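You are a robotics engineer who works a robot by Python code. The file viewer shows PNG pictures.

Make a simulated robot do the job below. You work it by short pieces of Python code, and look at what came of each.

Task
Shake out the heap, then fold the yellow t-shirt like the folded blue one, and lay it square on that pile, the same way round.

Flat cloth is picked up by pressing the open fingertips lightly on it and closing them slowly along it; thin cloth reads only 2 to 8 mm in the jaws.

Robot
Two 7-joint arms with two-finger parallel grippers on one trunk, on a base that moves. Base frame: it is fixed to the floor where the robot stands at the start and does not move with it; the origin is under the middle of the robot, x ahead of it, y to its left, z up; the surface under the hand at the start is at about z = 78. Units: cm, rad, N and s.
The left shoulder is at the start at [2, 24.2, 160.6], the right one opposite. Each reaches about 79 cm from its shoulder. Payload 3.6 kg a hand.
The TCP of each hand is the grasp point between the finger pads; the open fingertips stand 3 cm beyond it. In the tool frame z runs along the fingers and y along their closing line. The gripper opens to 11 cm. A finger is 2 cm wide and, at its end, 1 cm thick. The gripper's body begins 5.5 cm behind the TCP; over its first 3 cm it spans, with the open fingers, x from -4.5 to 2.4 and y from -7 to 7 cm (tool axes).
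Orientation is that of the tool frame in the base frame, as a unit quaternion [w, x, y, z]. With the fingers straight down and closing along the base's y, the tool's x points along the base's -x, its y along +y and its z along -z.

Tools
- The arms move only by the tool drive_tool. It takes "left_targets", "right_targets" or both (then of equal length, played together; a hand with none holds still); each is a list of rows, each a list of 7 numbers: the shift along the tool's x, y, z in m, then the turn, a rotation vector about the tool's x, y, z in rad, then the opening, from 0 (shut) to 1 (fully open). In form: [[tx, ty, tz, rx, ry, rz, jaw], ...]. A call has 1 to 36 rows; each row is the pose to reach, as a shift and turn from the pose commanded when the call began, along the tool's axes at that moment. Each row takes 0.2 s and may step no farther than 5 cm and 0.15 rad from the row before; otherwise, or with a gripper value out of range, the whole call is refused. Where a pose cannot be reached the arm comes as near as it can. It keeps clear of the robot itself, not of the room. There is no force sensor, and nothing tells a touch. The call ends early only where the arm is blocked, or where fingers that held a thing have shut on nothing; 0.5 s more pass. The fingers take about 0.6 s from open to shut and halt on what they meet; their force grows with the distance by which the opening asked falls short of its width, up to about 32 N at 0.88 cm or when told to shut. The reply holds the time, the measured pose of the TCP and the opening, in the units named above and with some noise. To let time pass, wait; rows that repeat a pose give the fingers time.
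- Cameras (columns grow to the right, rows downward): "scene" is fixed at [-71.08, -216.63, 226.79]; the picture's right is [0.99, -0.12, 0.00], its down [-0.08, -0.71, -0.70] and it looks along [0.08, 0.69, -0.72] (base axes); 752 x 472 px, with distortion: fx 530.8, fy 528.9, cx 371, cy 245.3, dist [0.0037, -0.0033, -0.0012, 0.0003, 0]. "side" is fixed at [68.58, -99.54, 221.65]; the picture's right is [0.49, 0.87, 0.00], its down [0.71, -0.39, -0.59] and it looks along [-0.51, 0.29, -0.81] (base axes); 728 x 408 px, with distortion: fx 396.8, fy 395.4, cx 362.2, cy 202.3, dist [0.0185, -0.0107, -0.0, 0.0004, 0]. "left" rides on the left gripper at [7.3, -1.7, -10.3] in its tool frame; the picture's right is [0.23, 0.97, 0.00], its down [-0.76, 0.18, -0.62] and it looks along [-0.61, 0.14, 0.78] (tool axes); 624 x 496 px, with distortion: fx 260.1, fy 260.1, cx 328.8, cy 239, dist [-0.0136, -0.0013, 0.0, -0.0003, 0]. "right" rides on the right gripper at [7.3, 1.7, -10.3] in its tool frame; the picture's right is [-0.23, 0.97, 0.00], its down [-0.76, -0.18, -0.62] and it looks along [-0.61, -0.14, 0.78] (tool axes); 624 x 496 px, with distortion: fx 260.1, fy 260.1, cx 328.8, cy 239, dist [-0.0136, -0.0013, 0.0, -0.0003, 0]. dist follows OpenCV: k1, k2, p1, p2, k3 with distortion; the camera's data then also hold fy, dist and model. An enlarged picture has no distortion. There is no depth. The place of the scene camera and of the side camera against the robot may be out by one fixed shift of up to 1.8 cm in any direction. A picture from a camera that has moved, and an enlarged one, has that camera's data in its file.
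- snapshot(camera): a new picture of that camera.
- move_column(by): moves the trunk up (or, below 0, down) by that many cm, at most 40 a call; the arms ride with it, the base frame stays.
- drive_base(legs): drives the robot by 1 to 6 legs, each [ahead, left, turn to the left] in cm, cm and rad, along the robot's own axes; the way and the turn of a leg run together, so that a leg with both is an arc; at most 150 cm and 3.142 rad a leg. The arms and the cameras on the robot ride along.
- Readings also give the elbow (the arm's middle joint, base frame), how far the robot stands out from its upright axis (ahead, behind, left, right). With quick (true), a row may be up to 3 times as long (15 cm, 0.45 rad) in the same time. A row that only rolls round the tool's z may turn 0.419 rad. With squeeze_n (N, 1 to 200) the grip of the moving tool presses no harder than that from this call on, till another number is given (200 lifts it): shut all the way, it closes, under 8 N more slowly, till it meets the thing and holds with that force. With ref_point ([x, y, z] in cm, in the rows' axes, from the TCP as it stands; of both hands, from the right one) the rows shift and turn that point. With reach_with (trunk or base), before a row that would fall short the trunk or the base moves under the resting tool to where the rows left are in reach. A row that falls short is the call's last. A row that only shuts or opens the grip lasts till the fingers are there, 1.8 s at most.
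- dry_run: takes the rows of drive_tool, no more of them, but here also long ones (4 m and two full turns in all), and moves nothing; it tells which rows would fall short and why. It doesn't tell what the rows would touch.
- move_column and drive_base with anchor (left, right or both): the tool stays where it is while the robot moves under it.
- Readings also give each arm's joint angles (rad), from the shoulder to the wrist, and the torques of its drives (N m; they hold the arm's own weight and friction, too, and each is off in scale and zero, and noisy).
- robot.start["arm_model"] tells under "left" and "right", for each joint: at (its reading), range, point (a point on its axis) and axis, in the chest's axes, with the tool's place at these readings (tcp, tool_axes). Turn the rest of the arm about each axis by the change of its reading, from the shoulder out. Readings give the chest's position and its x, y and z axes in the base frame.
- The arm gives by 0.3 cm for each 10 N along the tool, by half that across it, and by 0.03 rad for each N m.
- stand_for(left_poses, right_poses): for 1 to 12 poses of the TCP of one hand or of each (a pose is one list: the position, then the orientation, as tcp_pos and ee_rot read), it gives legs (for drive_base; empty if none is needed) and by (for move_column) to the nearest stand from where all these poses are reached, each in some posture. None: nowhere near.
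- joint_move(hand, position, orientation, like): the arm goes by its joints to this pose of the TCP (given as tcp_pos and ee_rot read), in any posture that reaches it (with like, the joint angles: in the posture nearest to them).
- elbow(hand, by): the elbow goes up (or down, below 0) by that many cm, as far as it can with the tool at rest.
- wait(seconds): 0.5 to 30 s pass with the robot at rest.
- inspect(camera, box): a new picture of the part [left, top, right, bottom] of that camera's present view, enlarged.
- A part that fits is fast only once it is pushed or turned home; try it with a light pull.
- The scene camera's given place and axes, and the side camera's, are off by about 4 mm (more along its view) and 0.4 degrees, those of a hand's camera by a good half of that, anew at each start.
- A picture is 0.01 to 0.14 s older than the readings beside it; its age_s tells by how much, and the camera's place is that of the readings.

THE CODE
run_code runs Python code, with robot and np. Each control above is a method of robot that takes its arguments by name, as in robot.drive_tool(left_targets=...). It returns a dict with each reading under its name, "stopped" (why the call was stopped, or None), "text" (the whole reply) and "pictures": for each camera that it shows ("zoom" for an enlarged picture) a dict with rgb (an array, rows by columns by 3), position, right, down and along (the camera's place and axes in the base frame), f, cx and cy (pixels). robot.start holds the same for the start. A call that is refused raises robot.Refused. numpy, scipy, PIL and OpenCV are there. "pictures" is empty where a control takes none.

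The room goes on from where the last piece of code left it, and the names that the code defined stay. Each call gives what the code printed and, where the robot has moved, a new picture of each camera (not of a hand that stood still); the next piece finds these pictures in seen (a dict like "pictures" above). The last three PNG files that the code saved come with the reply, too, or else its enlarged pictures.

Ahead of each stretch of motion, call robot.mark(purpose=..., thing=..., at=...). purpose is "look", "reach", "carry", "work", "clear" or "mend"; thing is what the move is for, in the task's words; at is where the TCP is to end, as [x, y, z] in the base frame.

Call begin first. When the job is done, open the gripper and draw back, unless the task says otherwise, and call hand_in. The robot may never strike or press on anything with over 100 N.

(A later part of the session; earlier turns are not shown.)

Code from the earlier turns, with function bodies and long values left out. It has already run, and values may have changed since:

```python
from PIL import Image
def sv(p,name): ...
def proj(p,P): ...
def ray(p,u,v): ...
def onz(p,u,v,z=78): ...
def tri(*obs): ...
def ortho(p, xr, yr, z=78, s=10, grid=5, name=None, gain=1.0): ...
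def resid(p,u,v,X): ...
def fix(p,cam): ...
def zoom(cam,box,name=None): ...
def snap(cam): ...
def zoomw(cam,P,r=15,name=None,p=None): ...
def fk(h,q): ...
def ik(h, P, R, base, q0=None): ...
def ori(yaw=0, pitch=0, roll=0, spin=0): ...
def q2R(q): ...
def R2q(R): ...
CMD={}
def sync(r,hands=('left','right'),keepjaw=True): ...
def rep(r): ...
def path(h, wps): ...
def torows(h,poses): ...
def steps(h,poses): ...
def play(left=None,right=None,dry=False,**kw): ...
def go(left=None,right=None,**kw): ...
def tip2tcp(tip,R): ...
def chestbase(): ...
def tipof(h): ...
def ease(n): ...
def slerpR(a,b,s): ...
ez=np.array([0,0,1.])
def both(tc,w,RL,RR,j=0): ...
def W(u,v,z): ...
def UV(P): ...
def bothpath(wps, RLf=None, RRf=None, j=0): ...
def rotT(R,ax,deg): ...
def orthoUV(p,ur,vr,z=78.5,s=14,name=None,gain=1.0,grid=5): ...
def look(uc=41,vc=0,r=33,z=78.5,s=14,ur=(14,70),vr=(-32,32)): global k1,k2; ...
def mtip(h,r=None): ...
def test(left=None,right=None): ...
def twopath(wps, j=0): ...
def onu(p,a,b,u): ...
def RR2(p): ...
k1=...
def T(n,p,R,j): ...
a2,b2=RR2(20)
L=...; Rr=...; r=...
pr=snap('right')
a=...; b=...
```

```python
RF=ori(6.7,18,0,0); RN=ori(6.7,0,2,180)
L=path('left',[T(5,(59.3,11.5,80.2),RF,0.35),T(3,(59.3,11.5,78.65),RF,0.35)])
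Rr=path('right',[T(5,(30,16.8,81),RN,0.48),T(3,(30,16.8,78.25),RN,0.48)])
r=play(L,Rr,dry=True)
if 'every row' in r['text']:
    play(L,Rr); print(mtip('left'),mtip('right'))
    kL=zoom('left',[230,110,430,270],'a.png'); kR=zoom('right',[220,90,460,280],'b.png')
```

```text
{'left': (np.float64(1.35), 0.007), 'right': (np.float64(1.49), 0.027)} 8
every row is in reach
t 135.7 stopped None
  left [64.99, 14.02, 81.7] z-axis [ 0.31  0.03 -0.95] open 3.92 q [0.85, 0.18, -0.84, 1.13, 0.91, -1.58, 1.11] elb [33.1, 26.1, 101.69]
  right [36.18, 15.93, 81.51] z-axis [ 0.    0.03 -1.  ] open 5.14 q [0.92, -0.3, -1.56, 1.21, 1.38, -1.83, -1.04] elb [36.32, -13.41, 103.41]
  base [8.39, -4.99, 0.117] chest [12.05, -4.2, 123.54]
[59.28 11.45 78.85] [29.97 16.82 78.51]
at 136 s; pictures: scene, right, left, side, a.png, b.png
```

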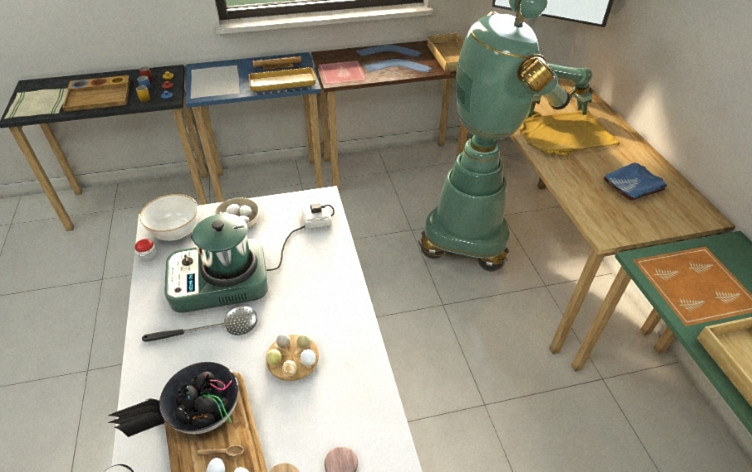

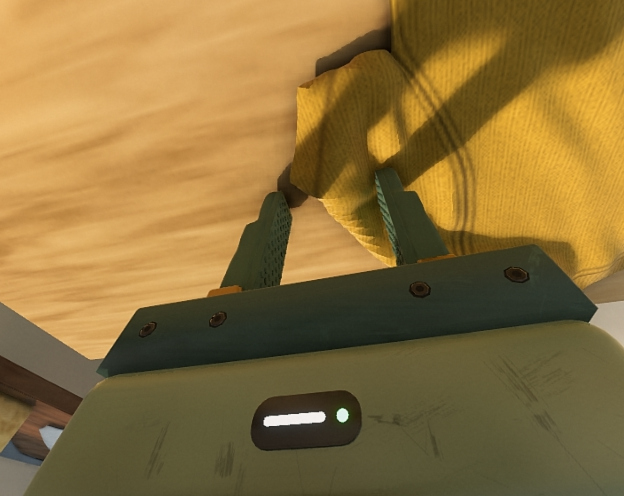

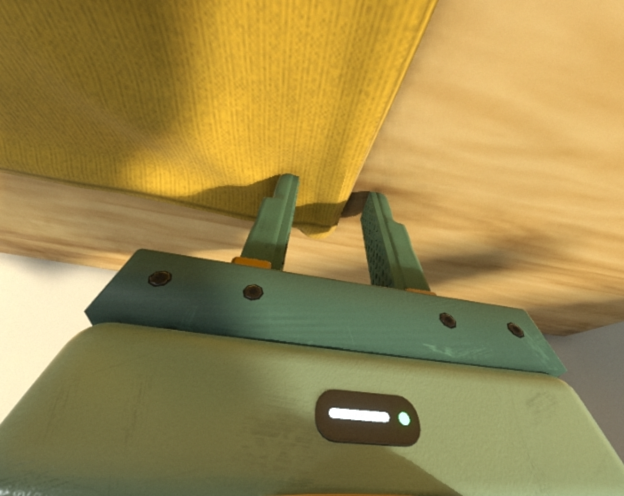

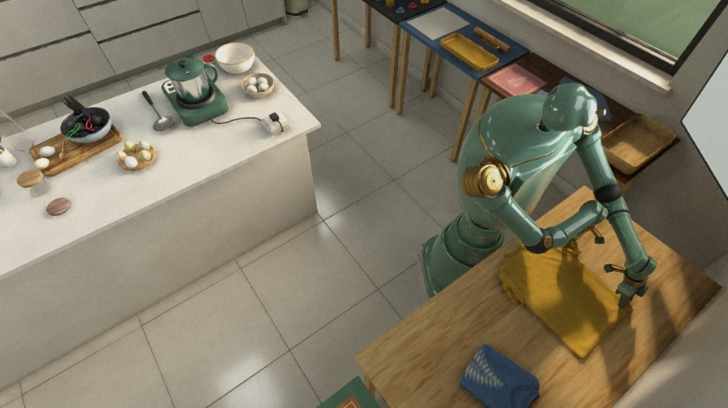

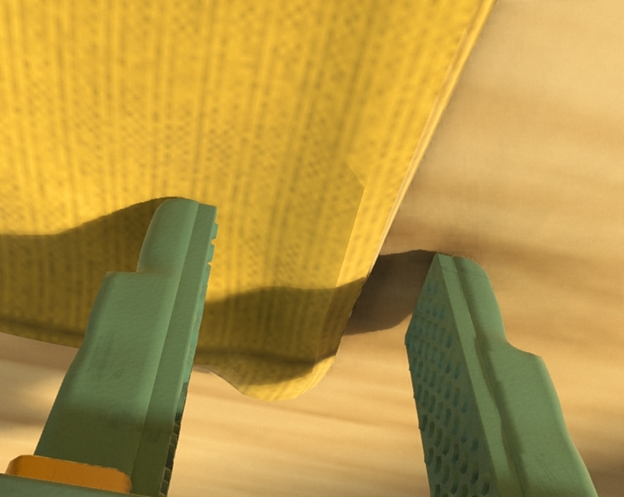

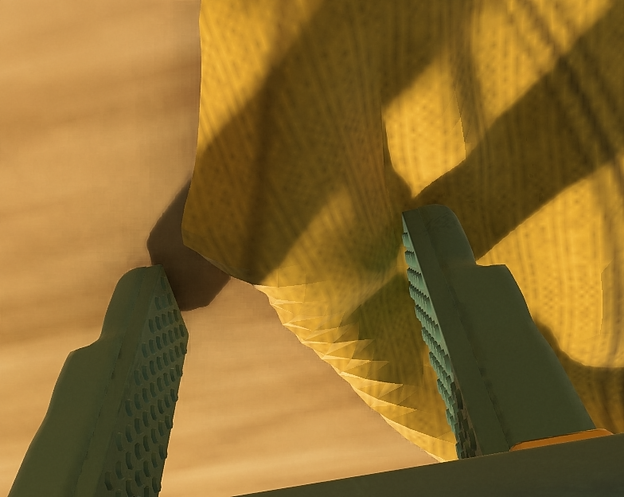

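```python
L=path('left',[T(7,(59.3,9.9,78.75),RF,0.0),T(1,(59.3,9.9,78.75),RF,0.0)])
Rr=path('right',[T(7,(30,14.6,78.35),RN,0.0),T(1,(30,14.6,78.35),RN,0.0)])
def lin(h,n,p,R,j,hold=1):
    P0,Rr0,J0=CMD[h]; P1=tip2tcp(W(*p),R)
    return [[P0+(P1-P0)*min(1,i/n),slerpR(Rr0,R,min(1,i/n)),J0+(j-J0)*min(1,i/n)] for i in range(1,n+1+hold)]
L=lin('left',7,(59.3,9.9,78.75),RF,0); Rr=lin('right',7,(30,14.6,78.35),RN,0)
play(L,Rr); print(mtip('left'),mtip('right'))
kL=zoom('left',[230,110,430,270],'a.png'); kR=zoom('right',[220,90,460,280],'b.png')
```

```text
t 137.7 stopped None
  left [65.16, 12.52, 81.7] z-axis [ 0.31  0.03 -0.95] open 0.33 q [0.86, 0.14, -0.85, 1.11, 0.89, -1.58, 1.14] elb [33.5, 25.01, 101.81]
  right [36.39, 13.87, 81.49] z-axis [ 0.    0.04 -1.  ] open 0.74 q [0.92, -0.22, -1.57, 1.33, 1.39, -1.85, -1.0] elb [37.2, -15.69, 102.8]
  base [8.39, -4.98, 0.119] chest [12.11, -4.1, 123.51]
[59.28  9.94 78.85] [29.94 14.76 78.49]
at 138 s; pictures: scene, right, left, side, a.png, b.png
```

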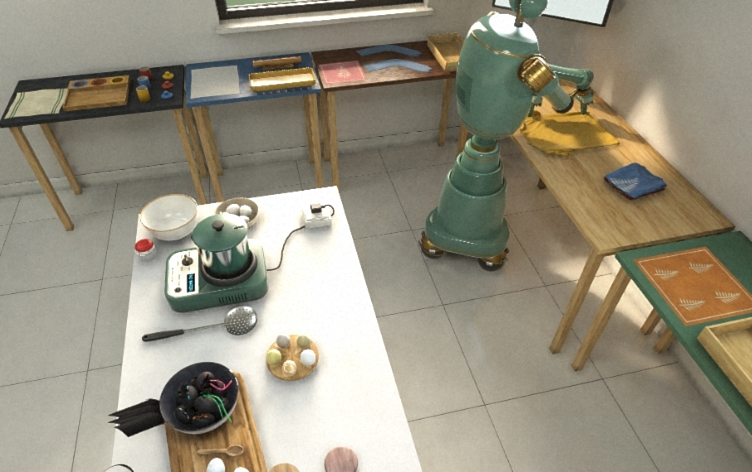

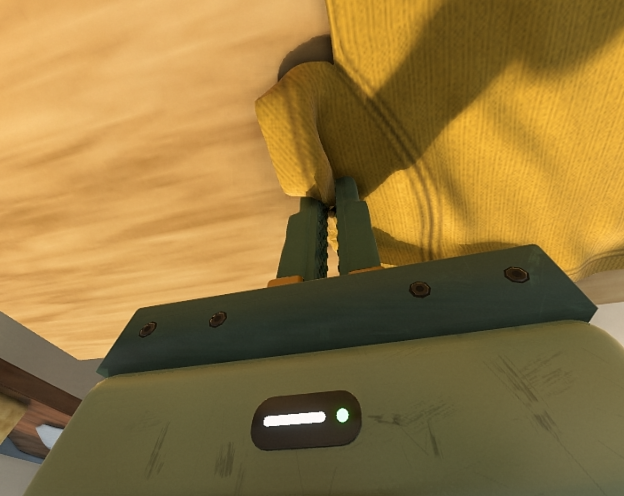

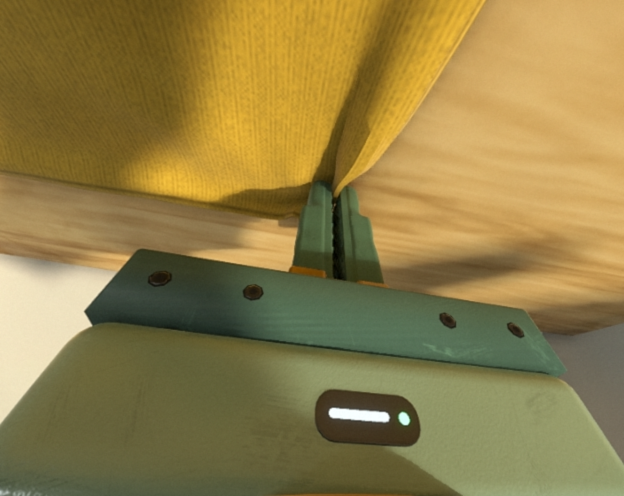

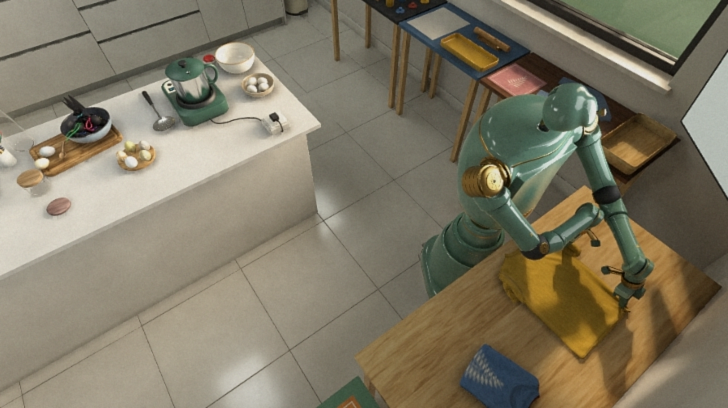

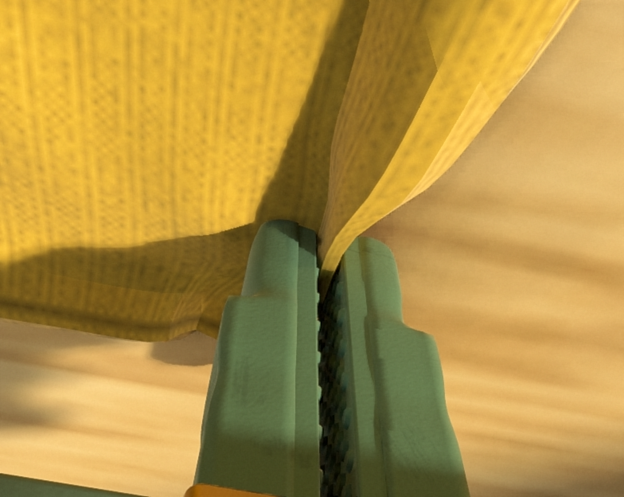

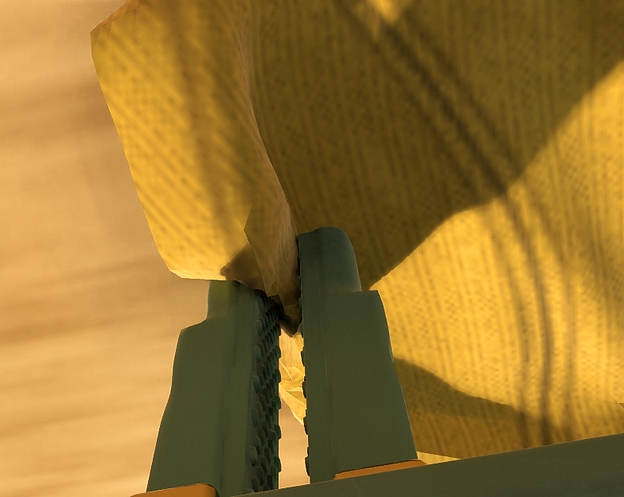

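```python
def arc(h,n,p0,p1,H,R1,j=0):
    p0=np.array(p0,float);p1=np.array(p1,float); Rs=CMD[h][1]; out=[]
    for s in ease(n):
        a=np.pi*s; w=(1-np.cos(a))/2
        p=p0+(p1-p0)*w; p[2]+=H*np.sin(a)
        R=slerpR(Rs,R1,s); out.append([tip2tcp(W(*p),R),R,j])
    return out
RF1=ori(6.7,25,16,0); RN1=ori(6.7,0,30,180)
L=arc('left',16,(59.3,9.9,78.85),(59.4,1.5,80.0),3.6,RF1); Rr=arc('right',16,(30,14.7,78.5),(29.8,-3.7,80.3),7.8,RN1)
robot.mark(purpose='work',thing='yellow t-shirt: fold the left side in',at=Rr[-1][0].round(1).tolist())
r=play(L,Rr,dry=True)
if 'every row' in r['text']:
    play(L,Rr); look(38,-3)
```

```text
{'left': (np.float64(1.1), 0.024), 'right': (np.float64(2.38), 0.038)} 16
every row is in reach
t 141.4 stopped None
  left [65.98, 3.32, 82.62] z-axis [ 0.39  0.29 -0.87] open 0.33 q [0.96, -0.18, -1.04, 0.8, 0.62, -1.64, 1.33] elb [35.8, 14.99, 104.6]
  right [38.59, -5.9, 82.69] z-axis [-0.06  0.49 -0.87] open 0.37 q [0.62, 0.66, -1.26, 2.08, 1.21, -1.29, -1.55] elb [32.6, -43.2, 101.01]
  base [8.39, -4.99, 0.117] chest [12.16, -4.19, 123.56]
at 141 s; pictures: scene, right, left, side, a.png, b.png, c.png
```

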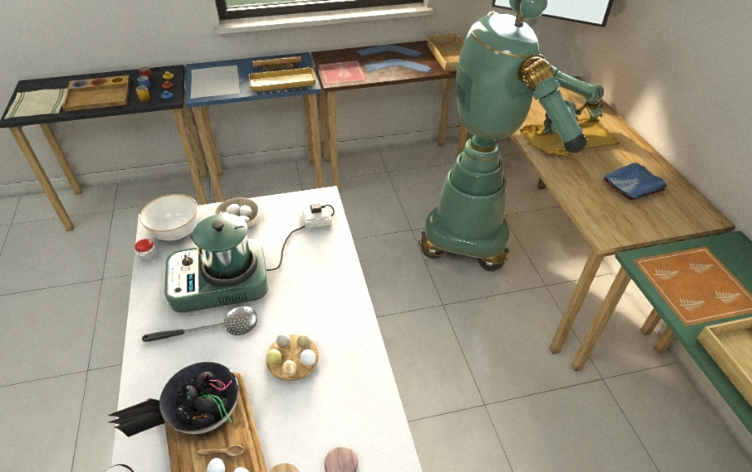

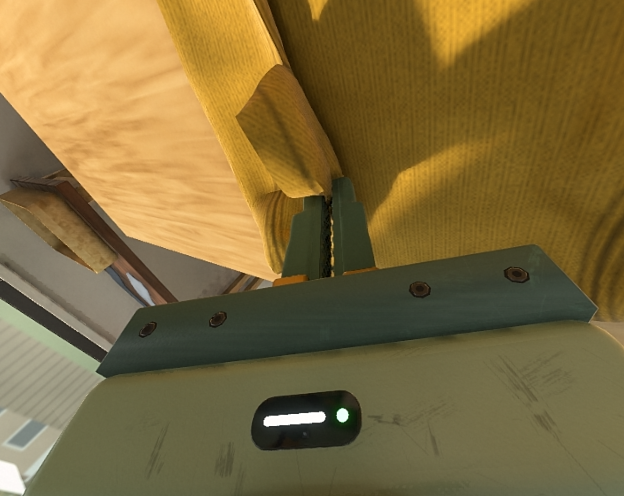

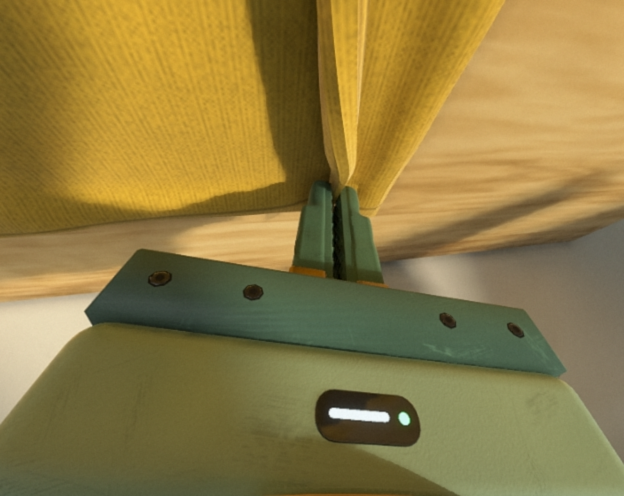

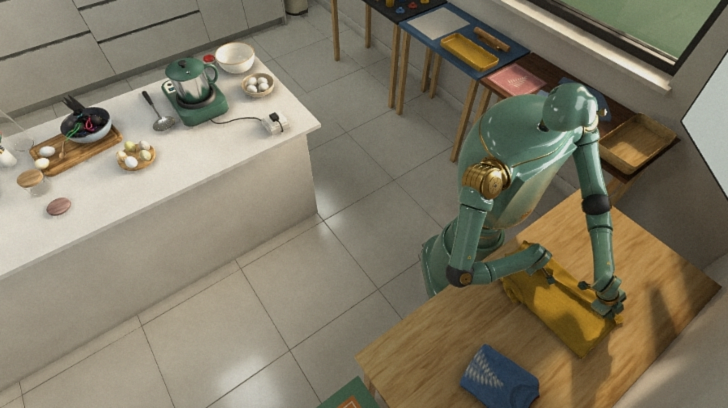

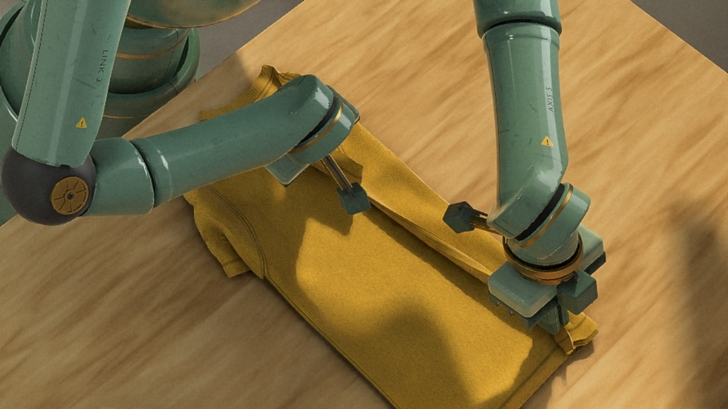

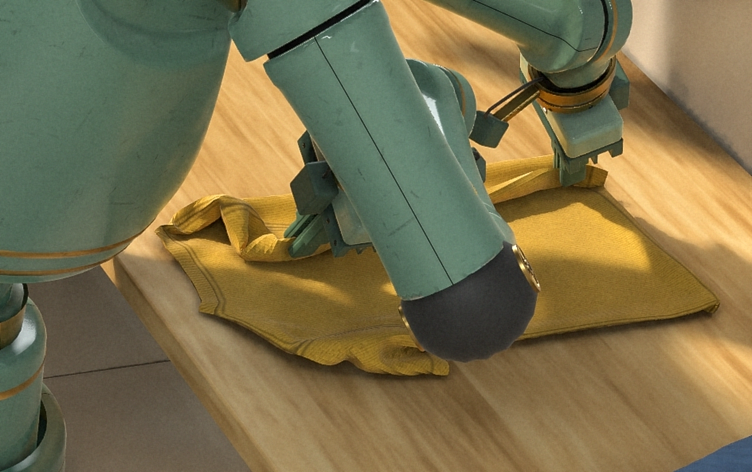

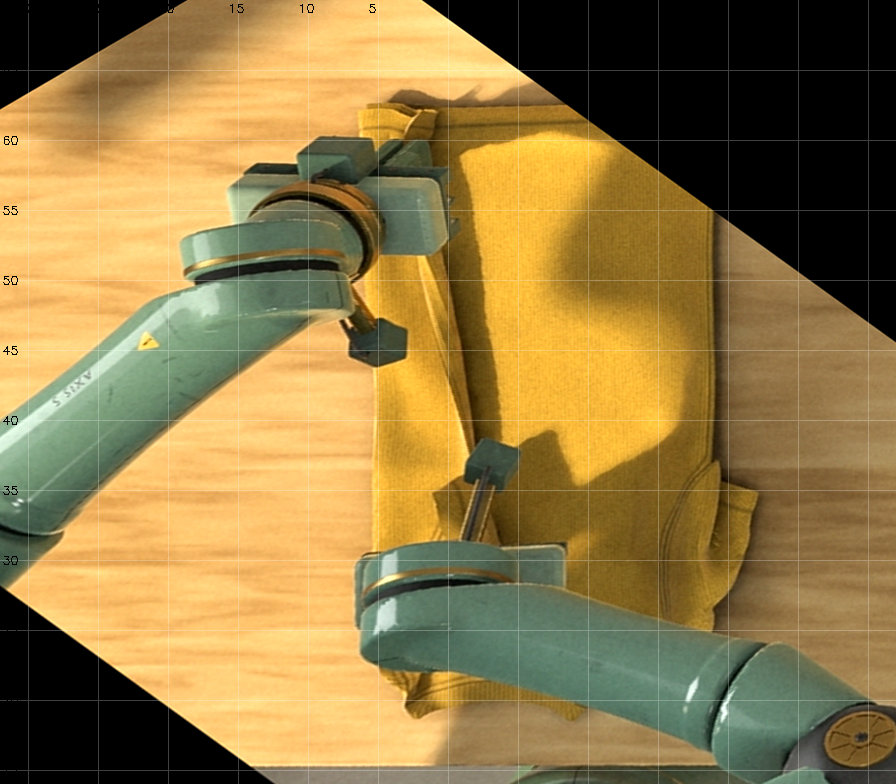

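```python
robot.mark(purpose='clear',thing='yellow t-shirt, left edge',at=W(30,-11,87).round(1).tolist())
RFa=ori(6.7,27,6,0); RNa=ori(6.7,0,14,180)
L=path('left',[T(3,(59.4,0.3,80.0),RFa,0.22),T(4,(59.4,-3.2,80.0),RFa,0.22),T(4,(57,-3.5,87),ori(6.7,25,0,0),0.3)])
Rr=path('right',[T(3,(29.8,-5.0,80.4),RNa,0.24),T(4,(30.6,-9.3,80.4),RNa,0.24),T(4,(31,-11,87),ori(6.7,0,10,175),0.3)])
r=play(L,Rr,dry=True)
if 'every row' in r['text']:
    play(L,Rr); look(38,-3)
```

```text
{'left': (np.float64(2.73), 0.059), 'right': (np.float64(2.44), 0.093)} 11
every row is in reach
t 144.4 stopped None
  left [64.1, -1.09, 89.73] z-axis [ 0.42  0.05 -0.91] open 3.37 q [0.89, -0.11, -0.89, 1.22, 0.78, -1.84, 1.45] elb [34.79, 17.2, 102.78]
  right [40.52, -12.05, 89.82] z-axis [-0.01  0.17 -0.99] open 3.33 q [0.94, 0.72, -1.34, 2.27, 1.57, -1.84, -1.03] elb [38.09, -44.1, 106.71]
  base [8.39, -4.99, 0.119] chest [12.17, -4.18, 123.52]
at 144 s; pictures: scene, right, left, side, a.png, b.png, c.png
```

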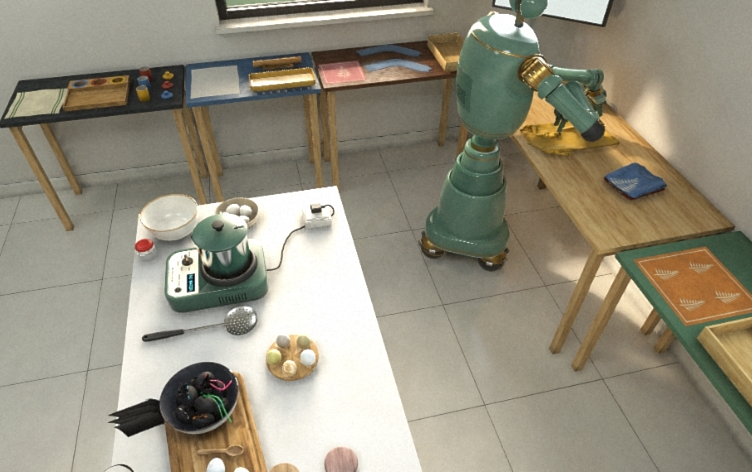

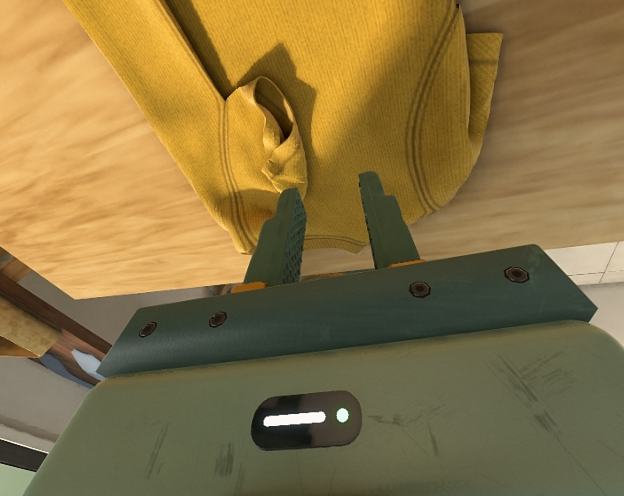

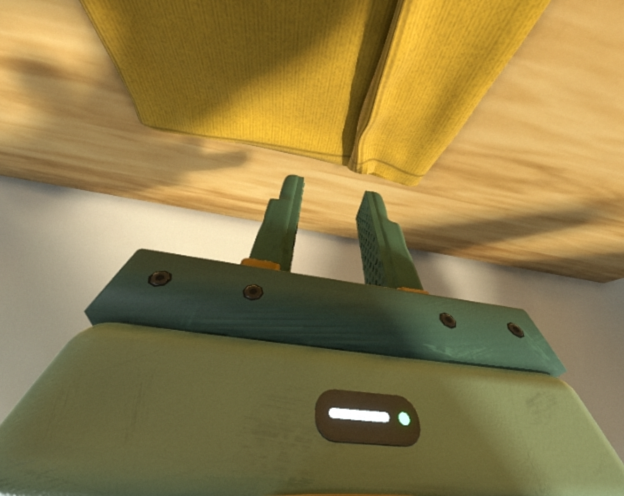

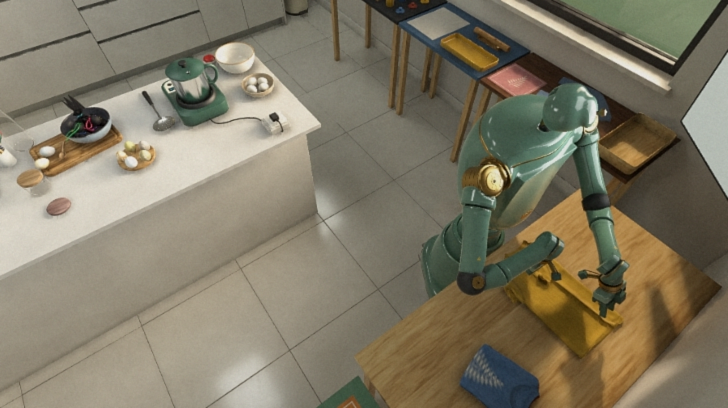

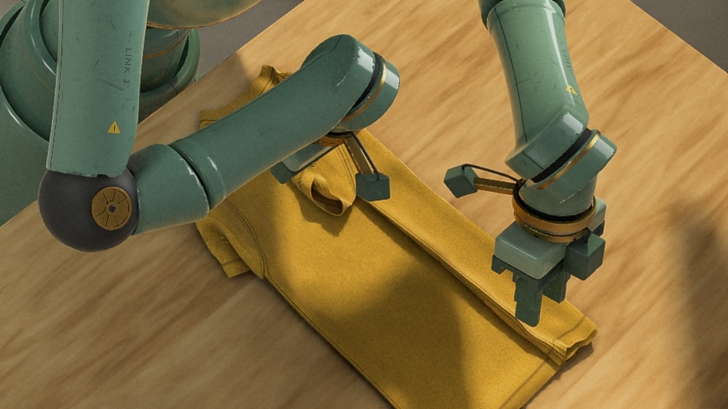

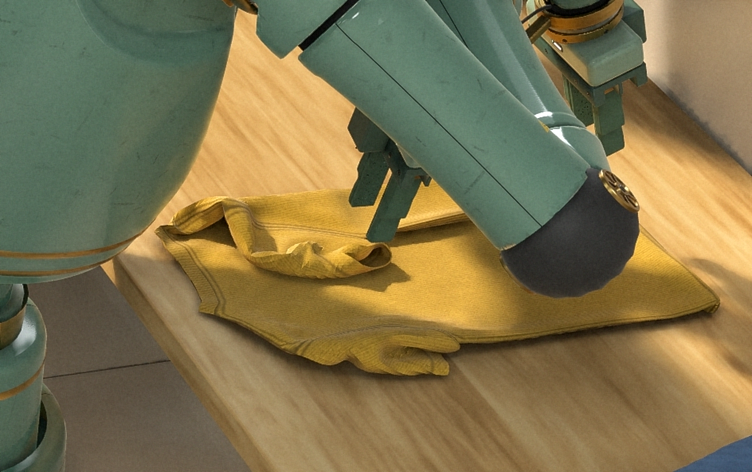

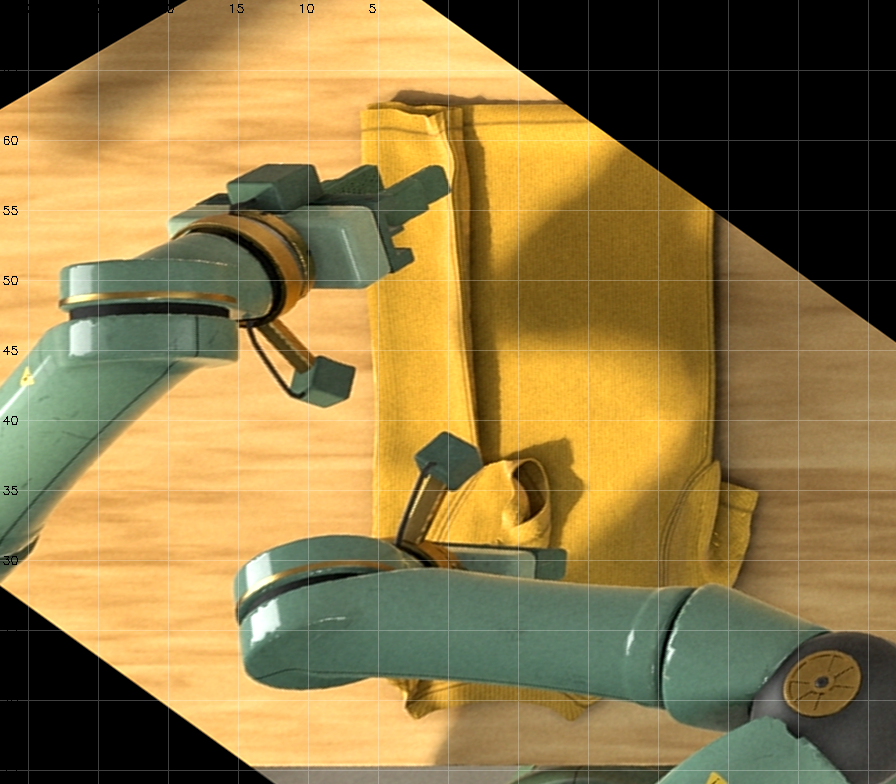

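```python
pr=snap('right'); kR=zoom('right',[200,0,520,255],'a.png'); k2=zoomw('scene',W(30,-12,79),15,'b.png')
a=orthoUV(pr,(16,42),(-26,8),79,26,grid=2); Image.fromarray(a).save('c.png')
pl=snap('left')
print('hem R',UV(onz(pl,141,124,78.5)),UV(onz(pl,82,2,78.5)),'fold L',UV(onz(pl,414,184,78.7)),UV(onz(pl,548,2,78.7)))
test(left=[((45,4,88),ori(6.7,10,-10,0)),((33,0,84),ori(6.7,0,-10,0)),((33,-9,80),ori(6.7,0,-10,0)),((31,-21,84),ori(6.7,0,-5,0)),((31,-21,78.5),ori(6.7,0,-2,0)),((31,-12,87),ori(6.7,0,-15,0)),((31,-3,80),ori(6.7,0,-30,0))],
     right=[((42,-22,88),ori(6.7,10,0,180)),((57,-18,86),ori(6.7,18,0,180)),((57,-18,86),ori(6.7,18,0,180)),((59,-18,82),ori(6.7,18,0,180)),((59.3,-18,78.5),ori(6.7,18,0,180)),((59.3,-12,83),ori(6.7,20,-8,180)),((59.3,-8,80),ori(6.7,25,-16,180))])
```

```text
hem R [ 63.59 -19.88  78.5 ] [ 54.73 -19.61  78.5 ] fold L [63.33  5.53 78.7 ] [48.65  5.05 78.7 ]
left hand would fall short: row 5 (row 5: joint 2 at its end (1 is at the shoulder); short by 1.8 cm and 0.017 rad; another posture of the arm reaches the last pose; with reach_with the robot looks for a place from which the rows are in reach)
at 144 s; pictures: scene, side, a.png, b.png, c.png
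```

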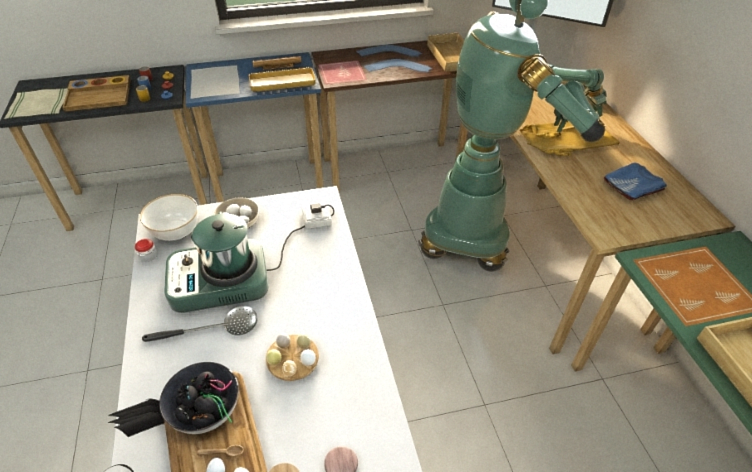

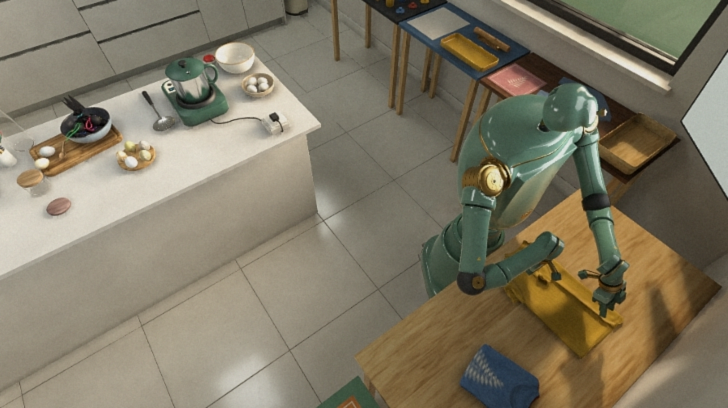

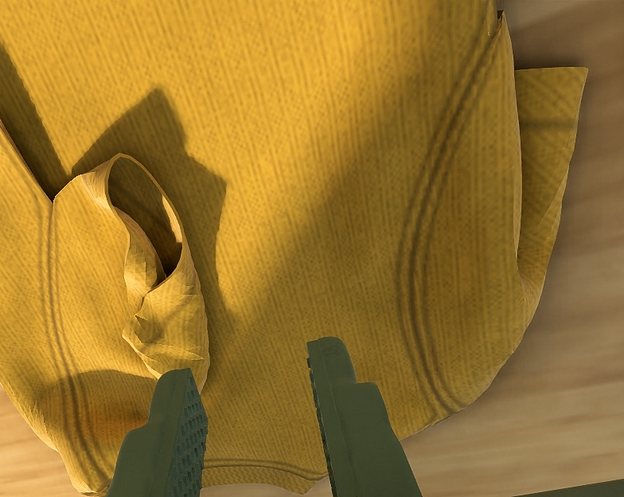

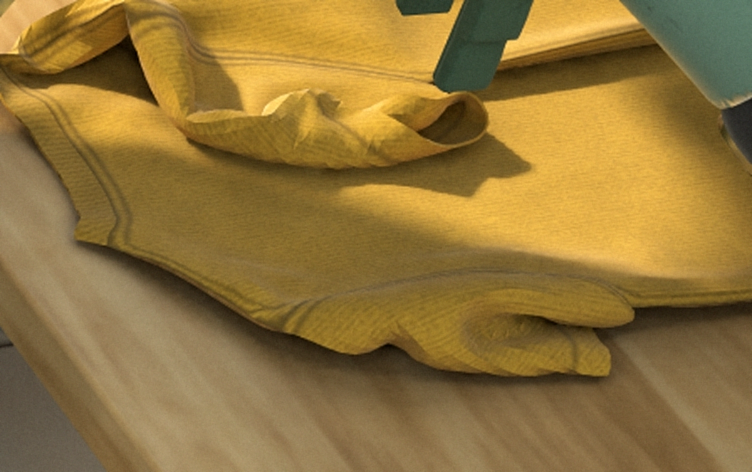

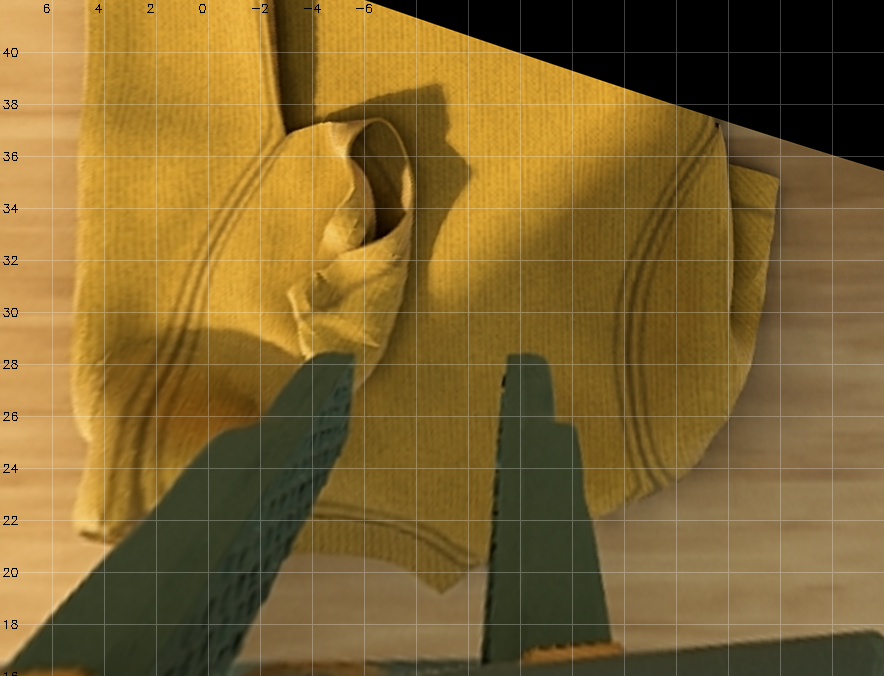

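```python
robot.mark(purpose='work',thing='yellow t-shirt: smooth the right sleeve out',at=W(32.5,-26.8,81.3).round(1).tolist())
Rd=ori(6.7,3,-5,180)
Rr=path('right',[T(5,(33.3,-22.3,83.5),Rd,0.2),T(4,(33.5,-22.4,78.45),Rd,0.2),T(1,(33.5,-22.4,78.4),Rd,0.2),T(6,(32.5,-26.2,78.4),Rd,0.2),T(4,(34,-26.2,85),Rd,0.25)])
print((Rd[:,1]@ez))
r=play(None,Rr,dry=True)
```

```text
0.08715574274765817
{'right': (np.float64(3.26), 0.057)} 20
every row is in reach
at 144 s; pictures: scene, side
```

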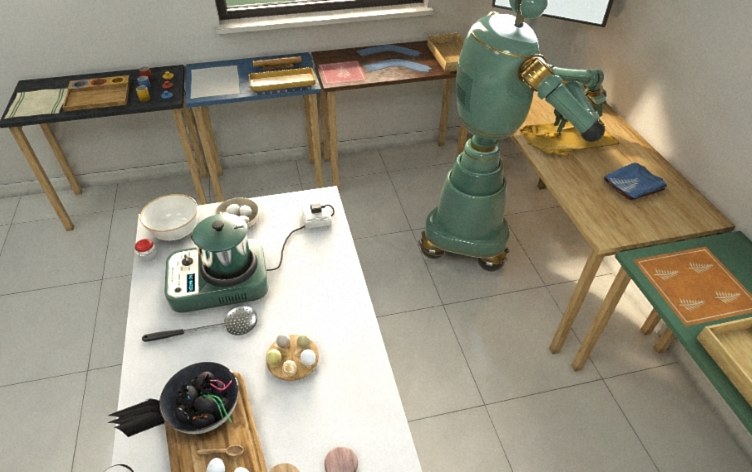

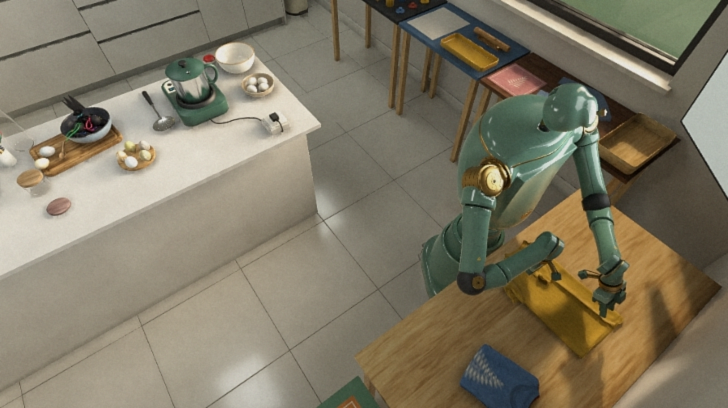

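```python
play(None,Rr)
pr=snap('right'); k2=zoomw('scene',W(30,-14,79),15,'b.png')
a=orthoUV(pr,(16,42),(-30,4),79,26,grid=2); Image.fromarray(a).save('c.png')
```

```text
t 148.9 stopped None
  left [64.12, -1.1, 89.7] z-axis [ 0.42  0.05 -0.91] open 3.37 q [0.89, -0.11, -0.89, 1.22, 0.78, -1.84, 1.45] elb [34.79, 17.2, 102.78]
  right [45.03, -26.0, 87.88] z-axis [ 0.07 -0.09 -0.99] open 2.74 q [0.92, 1.02, -1.33, 2.23, 1.53, -1.87, -1.35] elb [33.88, -51.19, 111.0]
  base [8.39, -4.99, 0.117] chest [12.18, -4.2, 123.54]
at 149 s; pictures: scene, right, side, b.png, c.png
```

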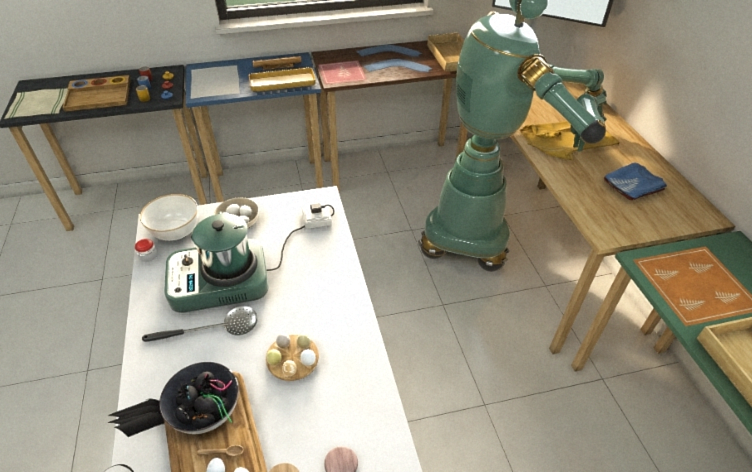

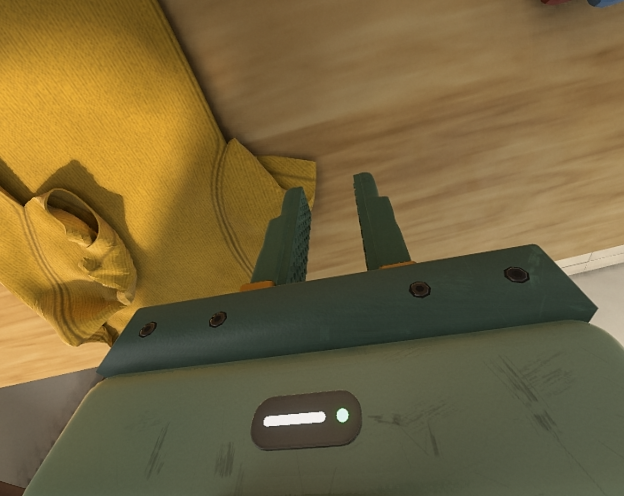

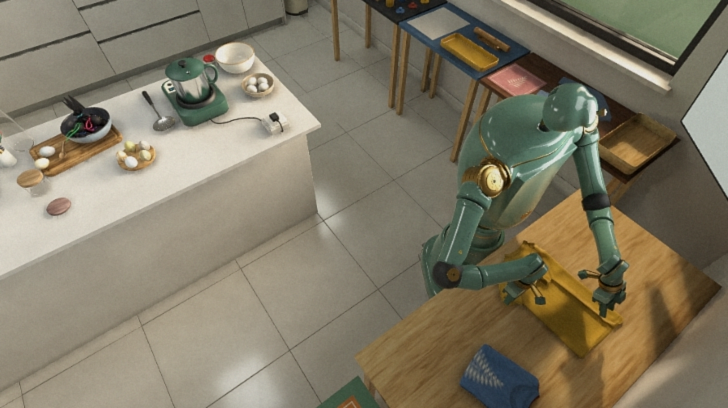

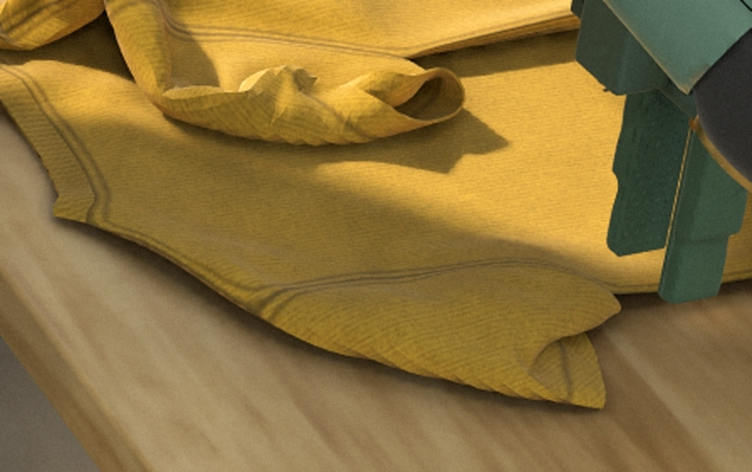

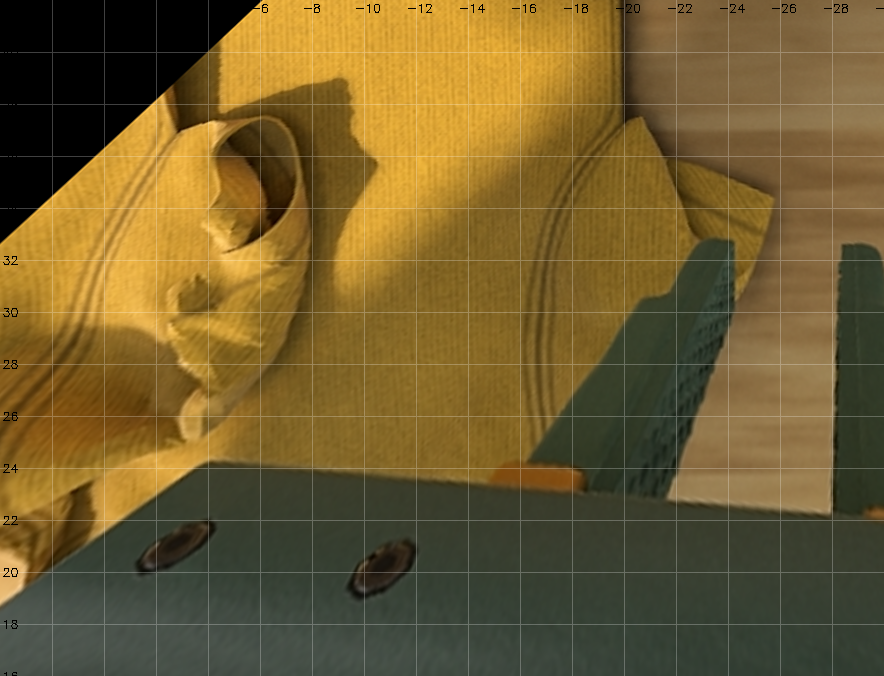

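```python
robot.mark(purpose='reach',thing='yellow t-shirt, right hem corner and right sleeve',at=W(59.3,-18.5,81.5).round(1).tolist())
L=path('left',[T(5,(50,8,88),ori(6.7,15,-5,0),0.2),T(7,(32.5,6,85),ori(6.7,0,-5,0),0.0)])
Rr=path('right',[T(5,(42,-22,87),ori(6.7,10,0,180),0.3),T(7,(58.5,-11.6,84.5),ori(6.7,20,0,180),0.36)])
r=play(L,Rr,dry=True)
if 'every row' in r['text']:
    play(L,Rr)
    r=robot.drive_base(legs=[[0,-7,0]]); rep(r); sync(r); print(mtip('left'),mtip('right'),UV([*r['robot x, y, heading'][:2],0]))
    pr=snap('right'); pl=snap('left')
    a=orthoUV(pl,(22,44),(-26,6),79,20,grid=2); b=orthoUV(pr,(46,68),(-28,-8),78.6,20,grid=2); Image.fromarray(np.hstack([a,b])).save('c.png')
```

```text
{'left': (np.float64(3.55), 0.039), 'right': (np.float64(3.33), 0.03)} 12
every row is in reach
t 152.4 stopped None
  left [39.9, 5.98, 87.94] z-axis [ 0.01 -0.09 -1.  ] open 0.0 q [0.57, 0.37, -0.97, 2.1, 1.63, -2.45, 2.14] elb [25.0, 30.81, 97.3]
  right [66.86, -8.96, 87.28] z-axis [ 0.34  0.03 -0.94] open 3.92 q [1.1, 0.35, -1.25, 1.35, 1.21, -1.6, -1.71] elb [43.51, -33.01, 107.51]
  base [8.39, -4.99, 0.119] chest [12.18, -4.18, 123.54]
t 153.5 stopped None
  left [40.73, -0.86, 87.91] z-axis [ 0.01 -0.09 -1.  ] open 0.0 q [0.57, 0.37, -0.97, 2.1, 1.63, -2.45, 2.14] elb [25.9, 23.8, 97.3]
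  right [67.67, -15.8, 87.31] z-axis [ 0.34  0.04 -0.94] open 3.92 q [1.1, 0.35, -1.25, 1.35, 1.21, -1.59, -1.72] elb [44.31, -39.98, 107.5]
  base [9.35, -11.5, 0.116] chest [13.0, -10.87, 123.54]
[32.52 -0.76 84.92] [ 58.56 -18.47  84.49] [ 0.11 -7.38  0.  ]
at 154 s; pictures: scene, right, left, side, c.png
```

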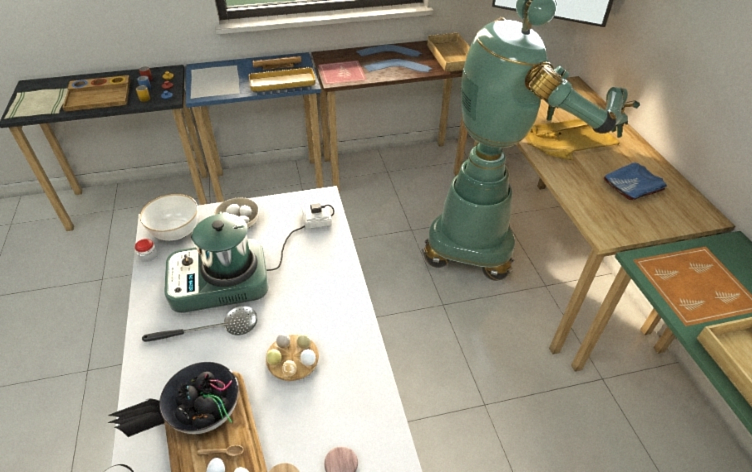

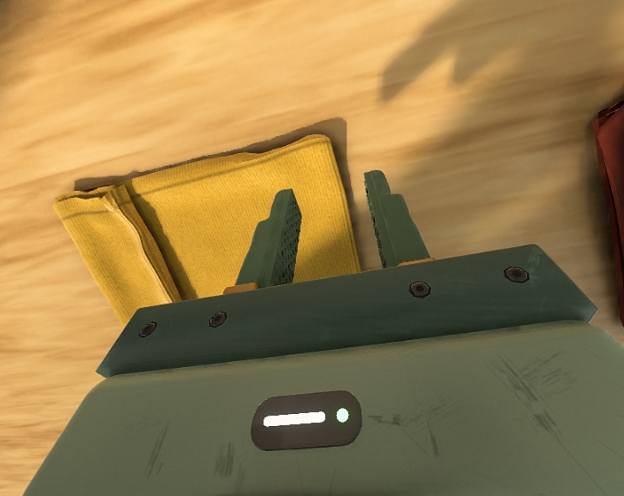

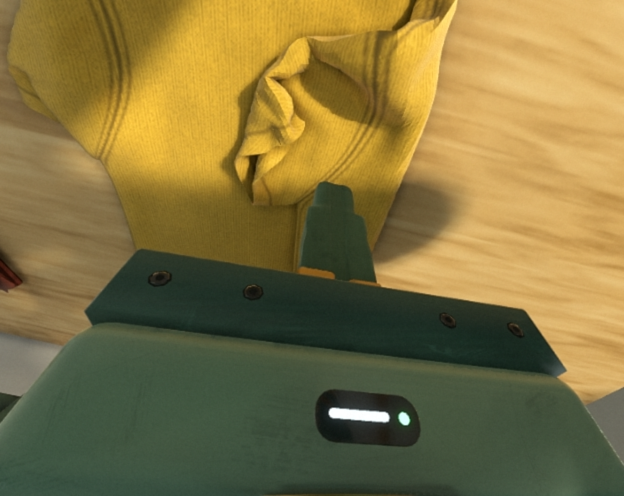

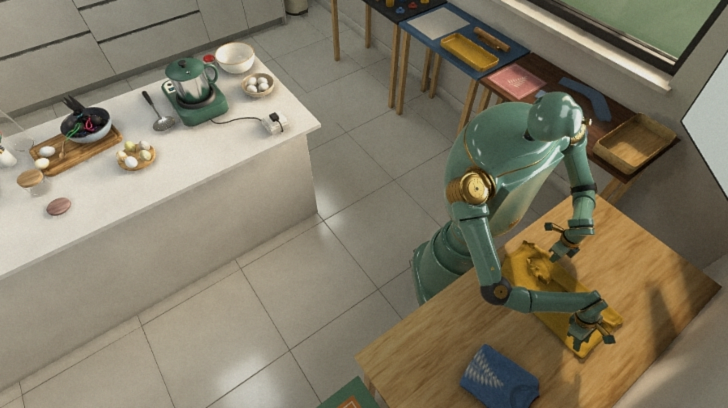

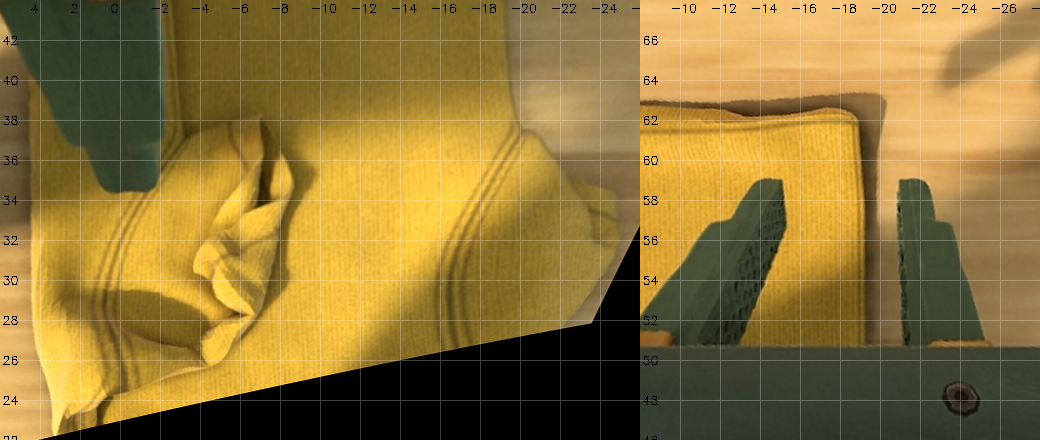

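```python
Rs=ori(6.7,0,12,0); RN=ori(6.7,0,-2,0); RF=ori(6.7,18,0,180)
robot.mark(purpose='work',thing='yellow t-shirt: smooth the left cuff, on the way to the right sleeve',at=W(29.8,-22.7,81.5).round(1).tolist())
L=path('left',[T(4,(30.8,-1.2,80.2),Rs,0),T(3,(30.8,-4.5,79.7),Rs,0),T(5,(30.8,-10.3,79.6),Rs,0),T(4,(30.3,-17,83.5),ori(6.7,0,3,0),0.2),T(4,(29.8,-22.6,82),RN,0.4)])
Rr=path('right',[T(12,(58.8,-18.3,84),RF,0.35),T(8,(59.3,-18.2,81),RF,0.35)])
r=play(L,Rr,dry=True)
if 'every row' in r['text']:
    play(L,Rr); pl=snap('left')
    a=orthoUV(pl,(22,44),(-30,6),78.8,24,grid=2); Image.fromarray(a).save('c.png')
    k1=zoomw('side',W(30,-8,79),18,'a.png'); k2=zoomw('scene',W(30,-10,79),18,'b.png')
```

```text
{'left': (np.float64(2.13), 0.076), 'right': (np.float64(0.52), 0.003)} 20
every row is in reach
t 158.0 stopped None
  left [40.62, -23.21, 84.98] z-axis [ 0.01 -0.03 -1.  ] open 4.4 q [0.78, -0.26, -1.35, 1.4, 1.36, -2.17, 2.2] elb [32.0, 4.78, 100.61]
  right [68.53, -15.62, 83.81] z-axis [ 0.31  0.04 -0.95] open 3.92 q [1.08, 0.29, -1.25, 1.18, 1.18, -1.49, -1.83] elb [44.1, -38.02, 106.69]
  base [9.35, -11.51, 0.116] chest [13.01, -11.11, 123.55]
at 158 s; pictures: scene, right, left, side, c.png, a.png, b.png
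```

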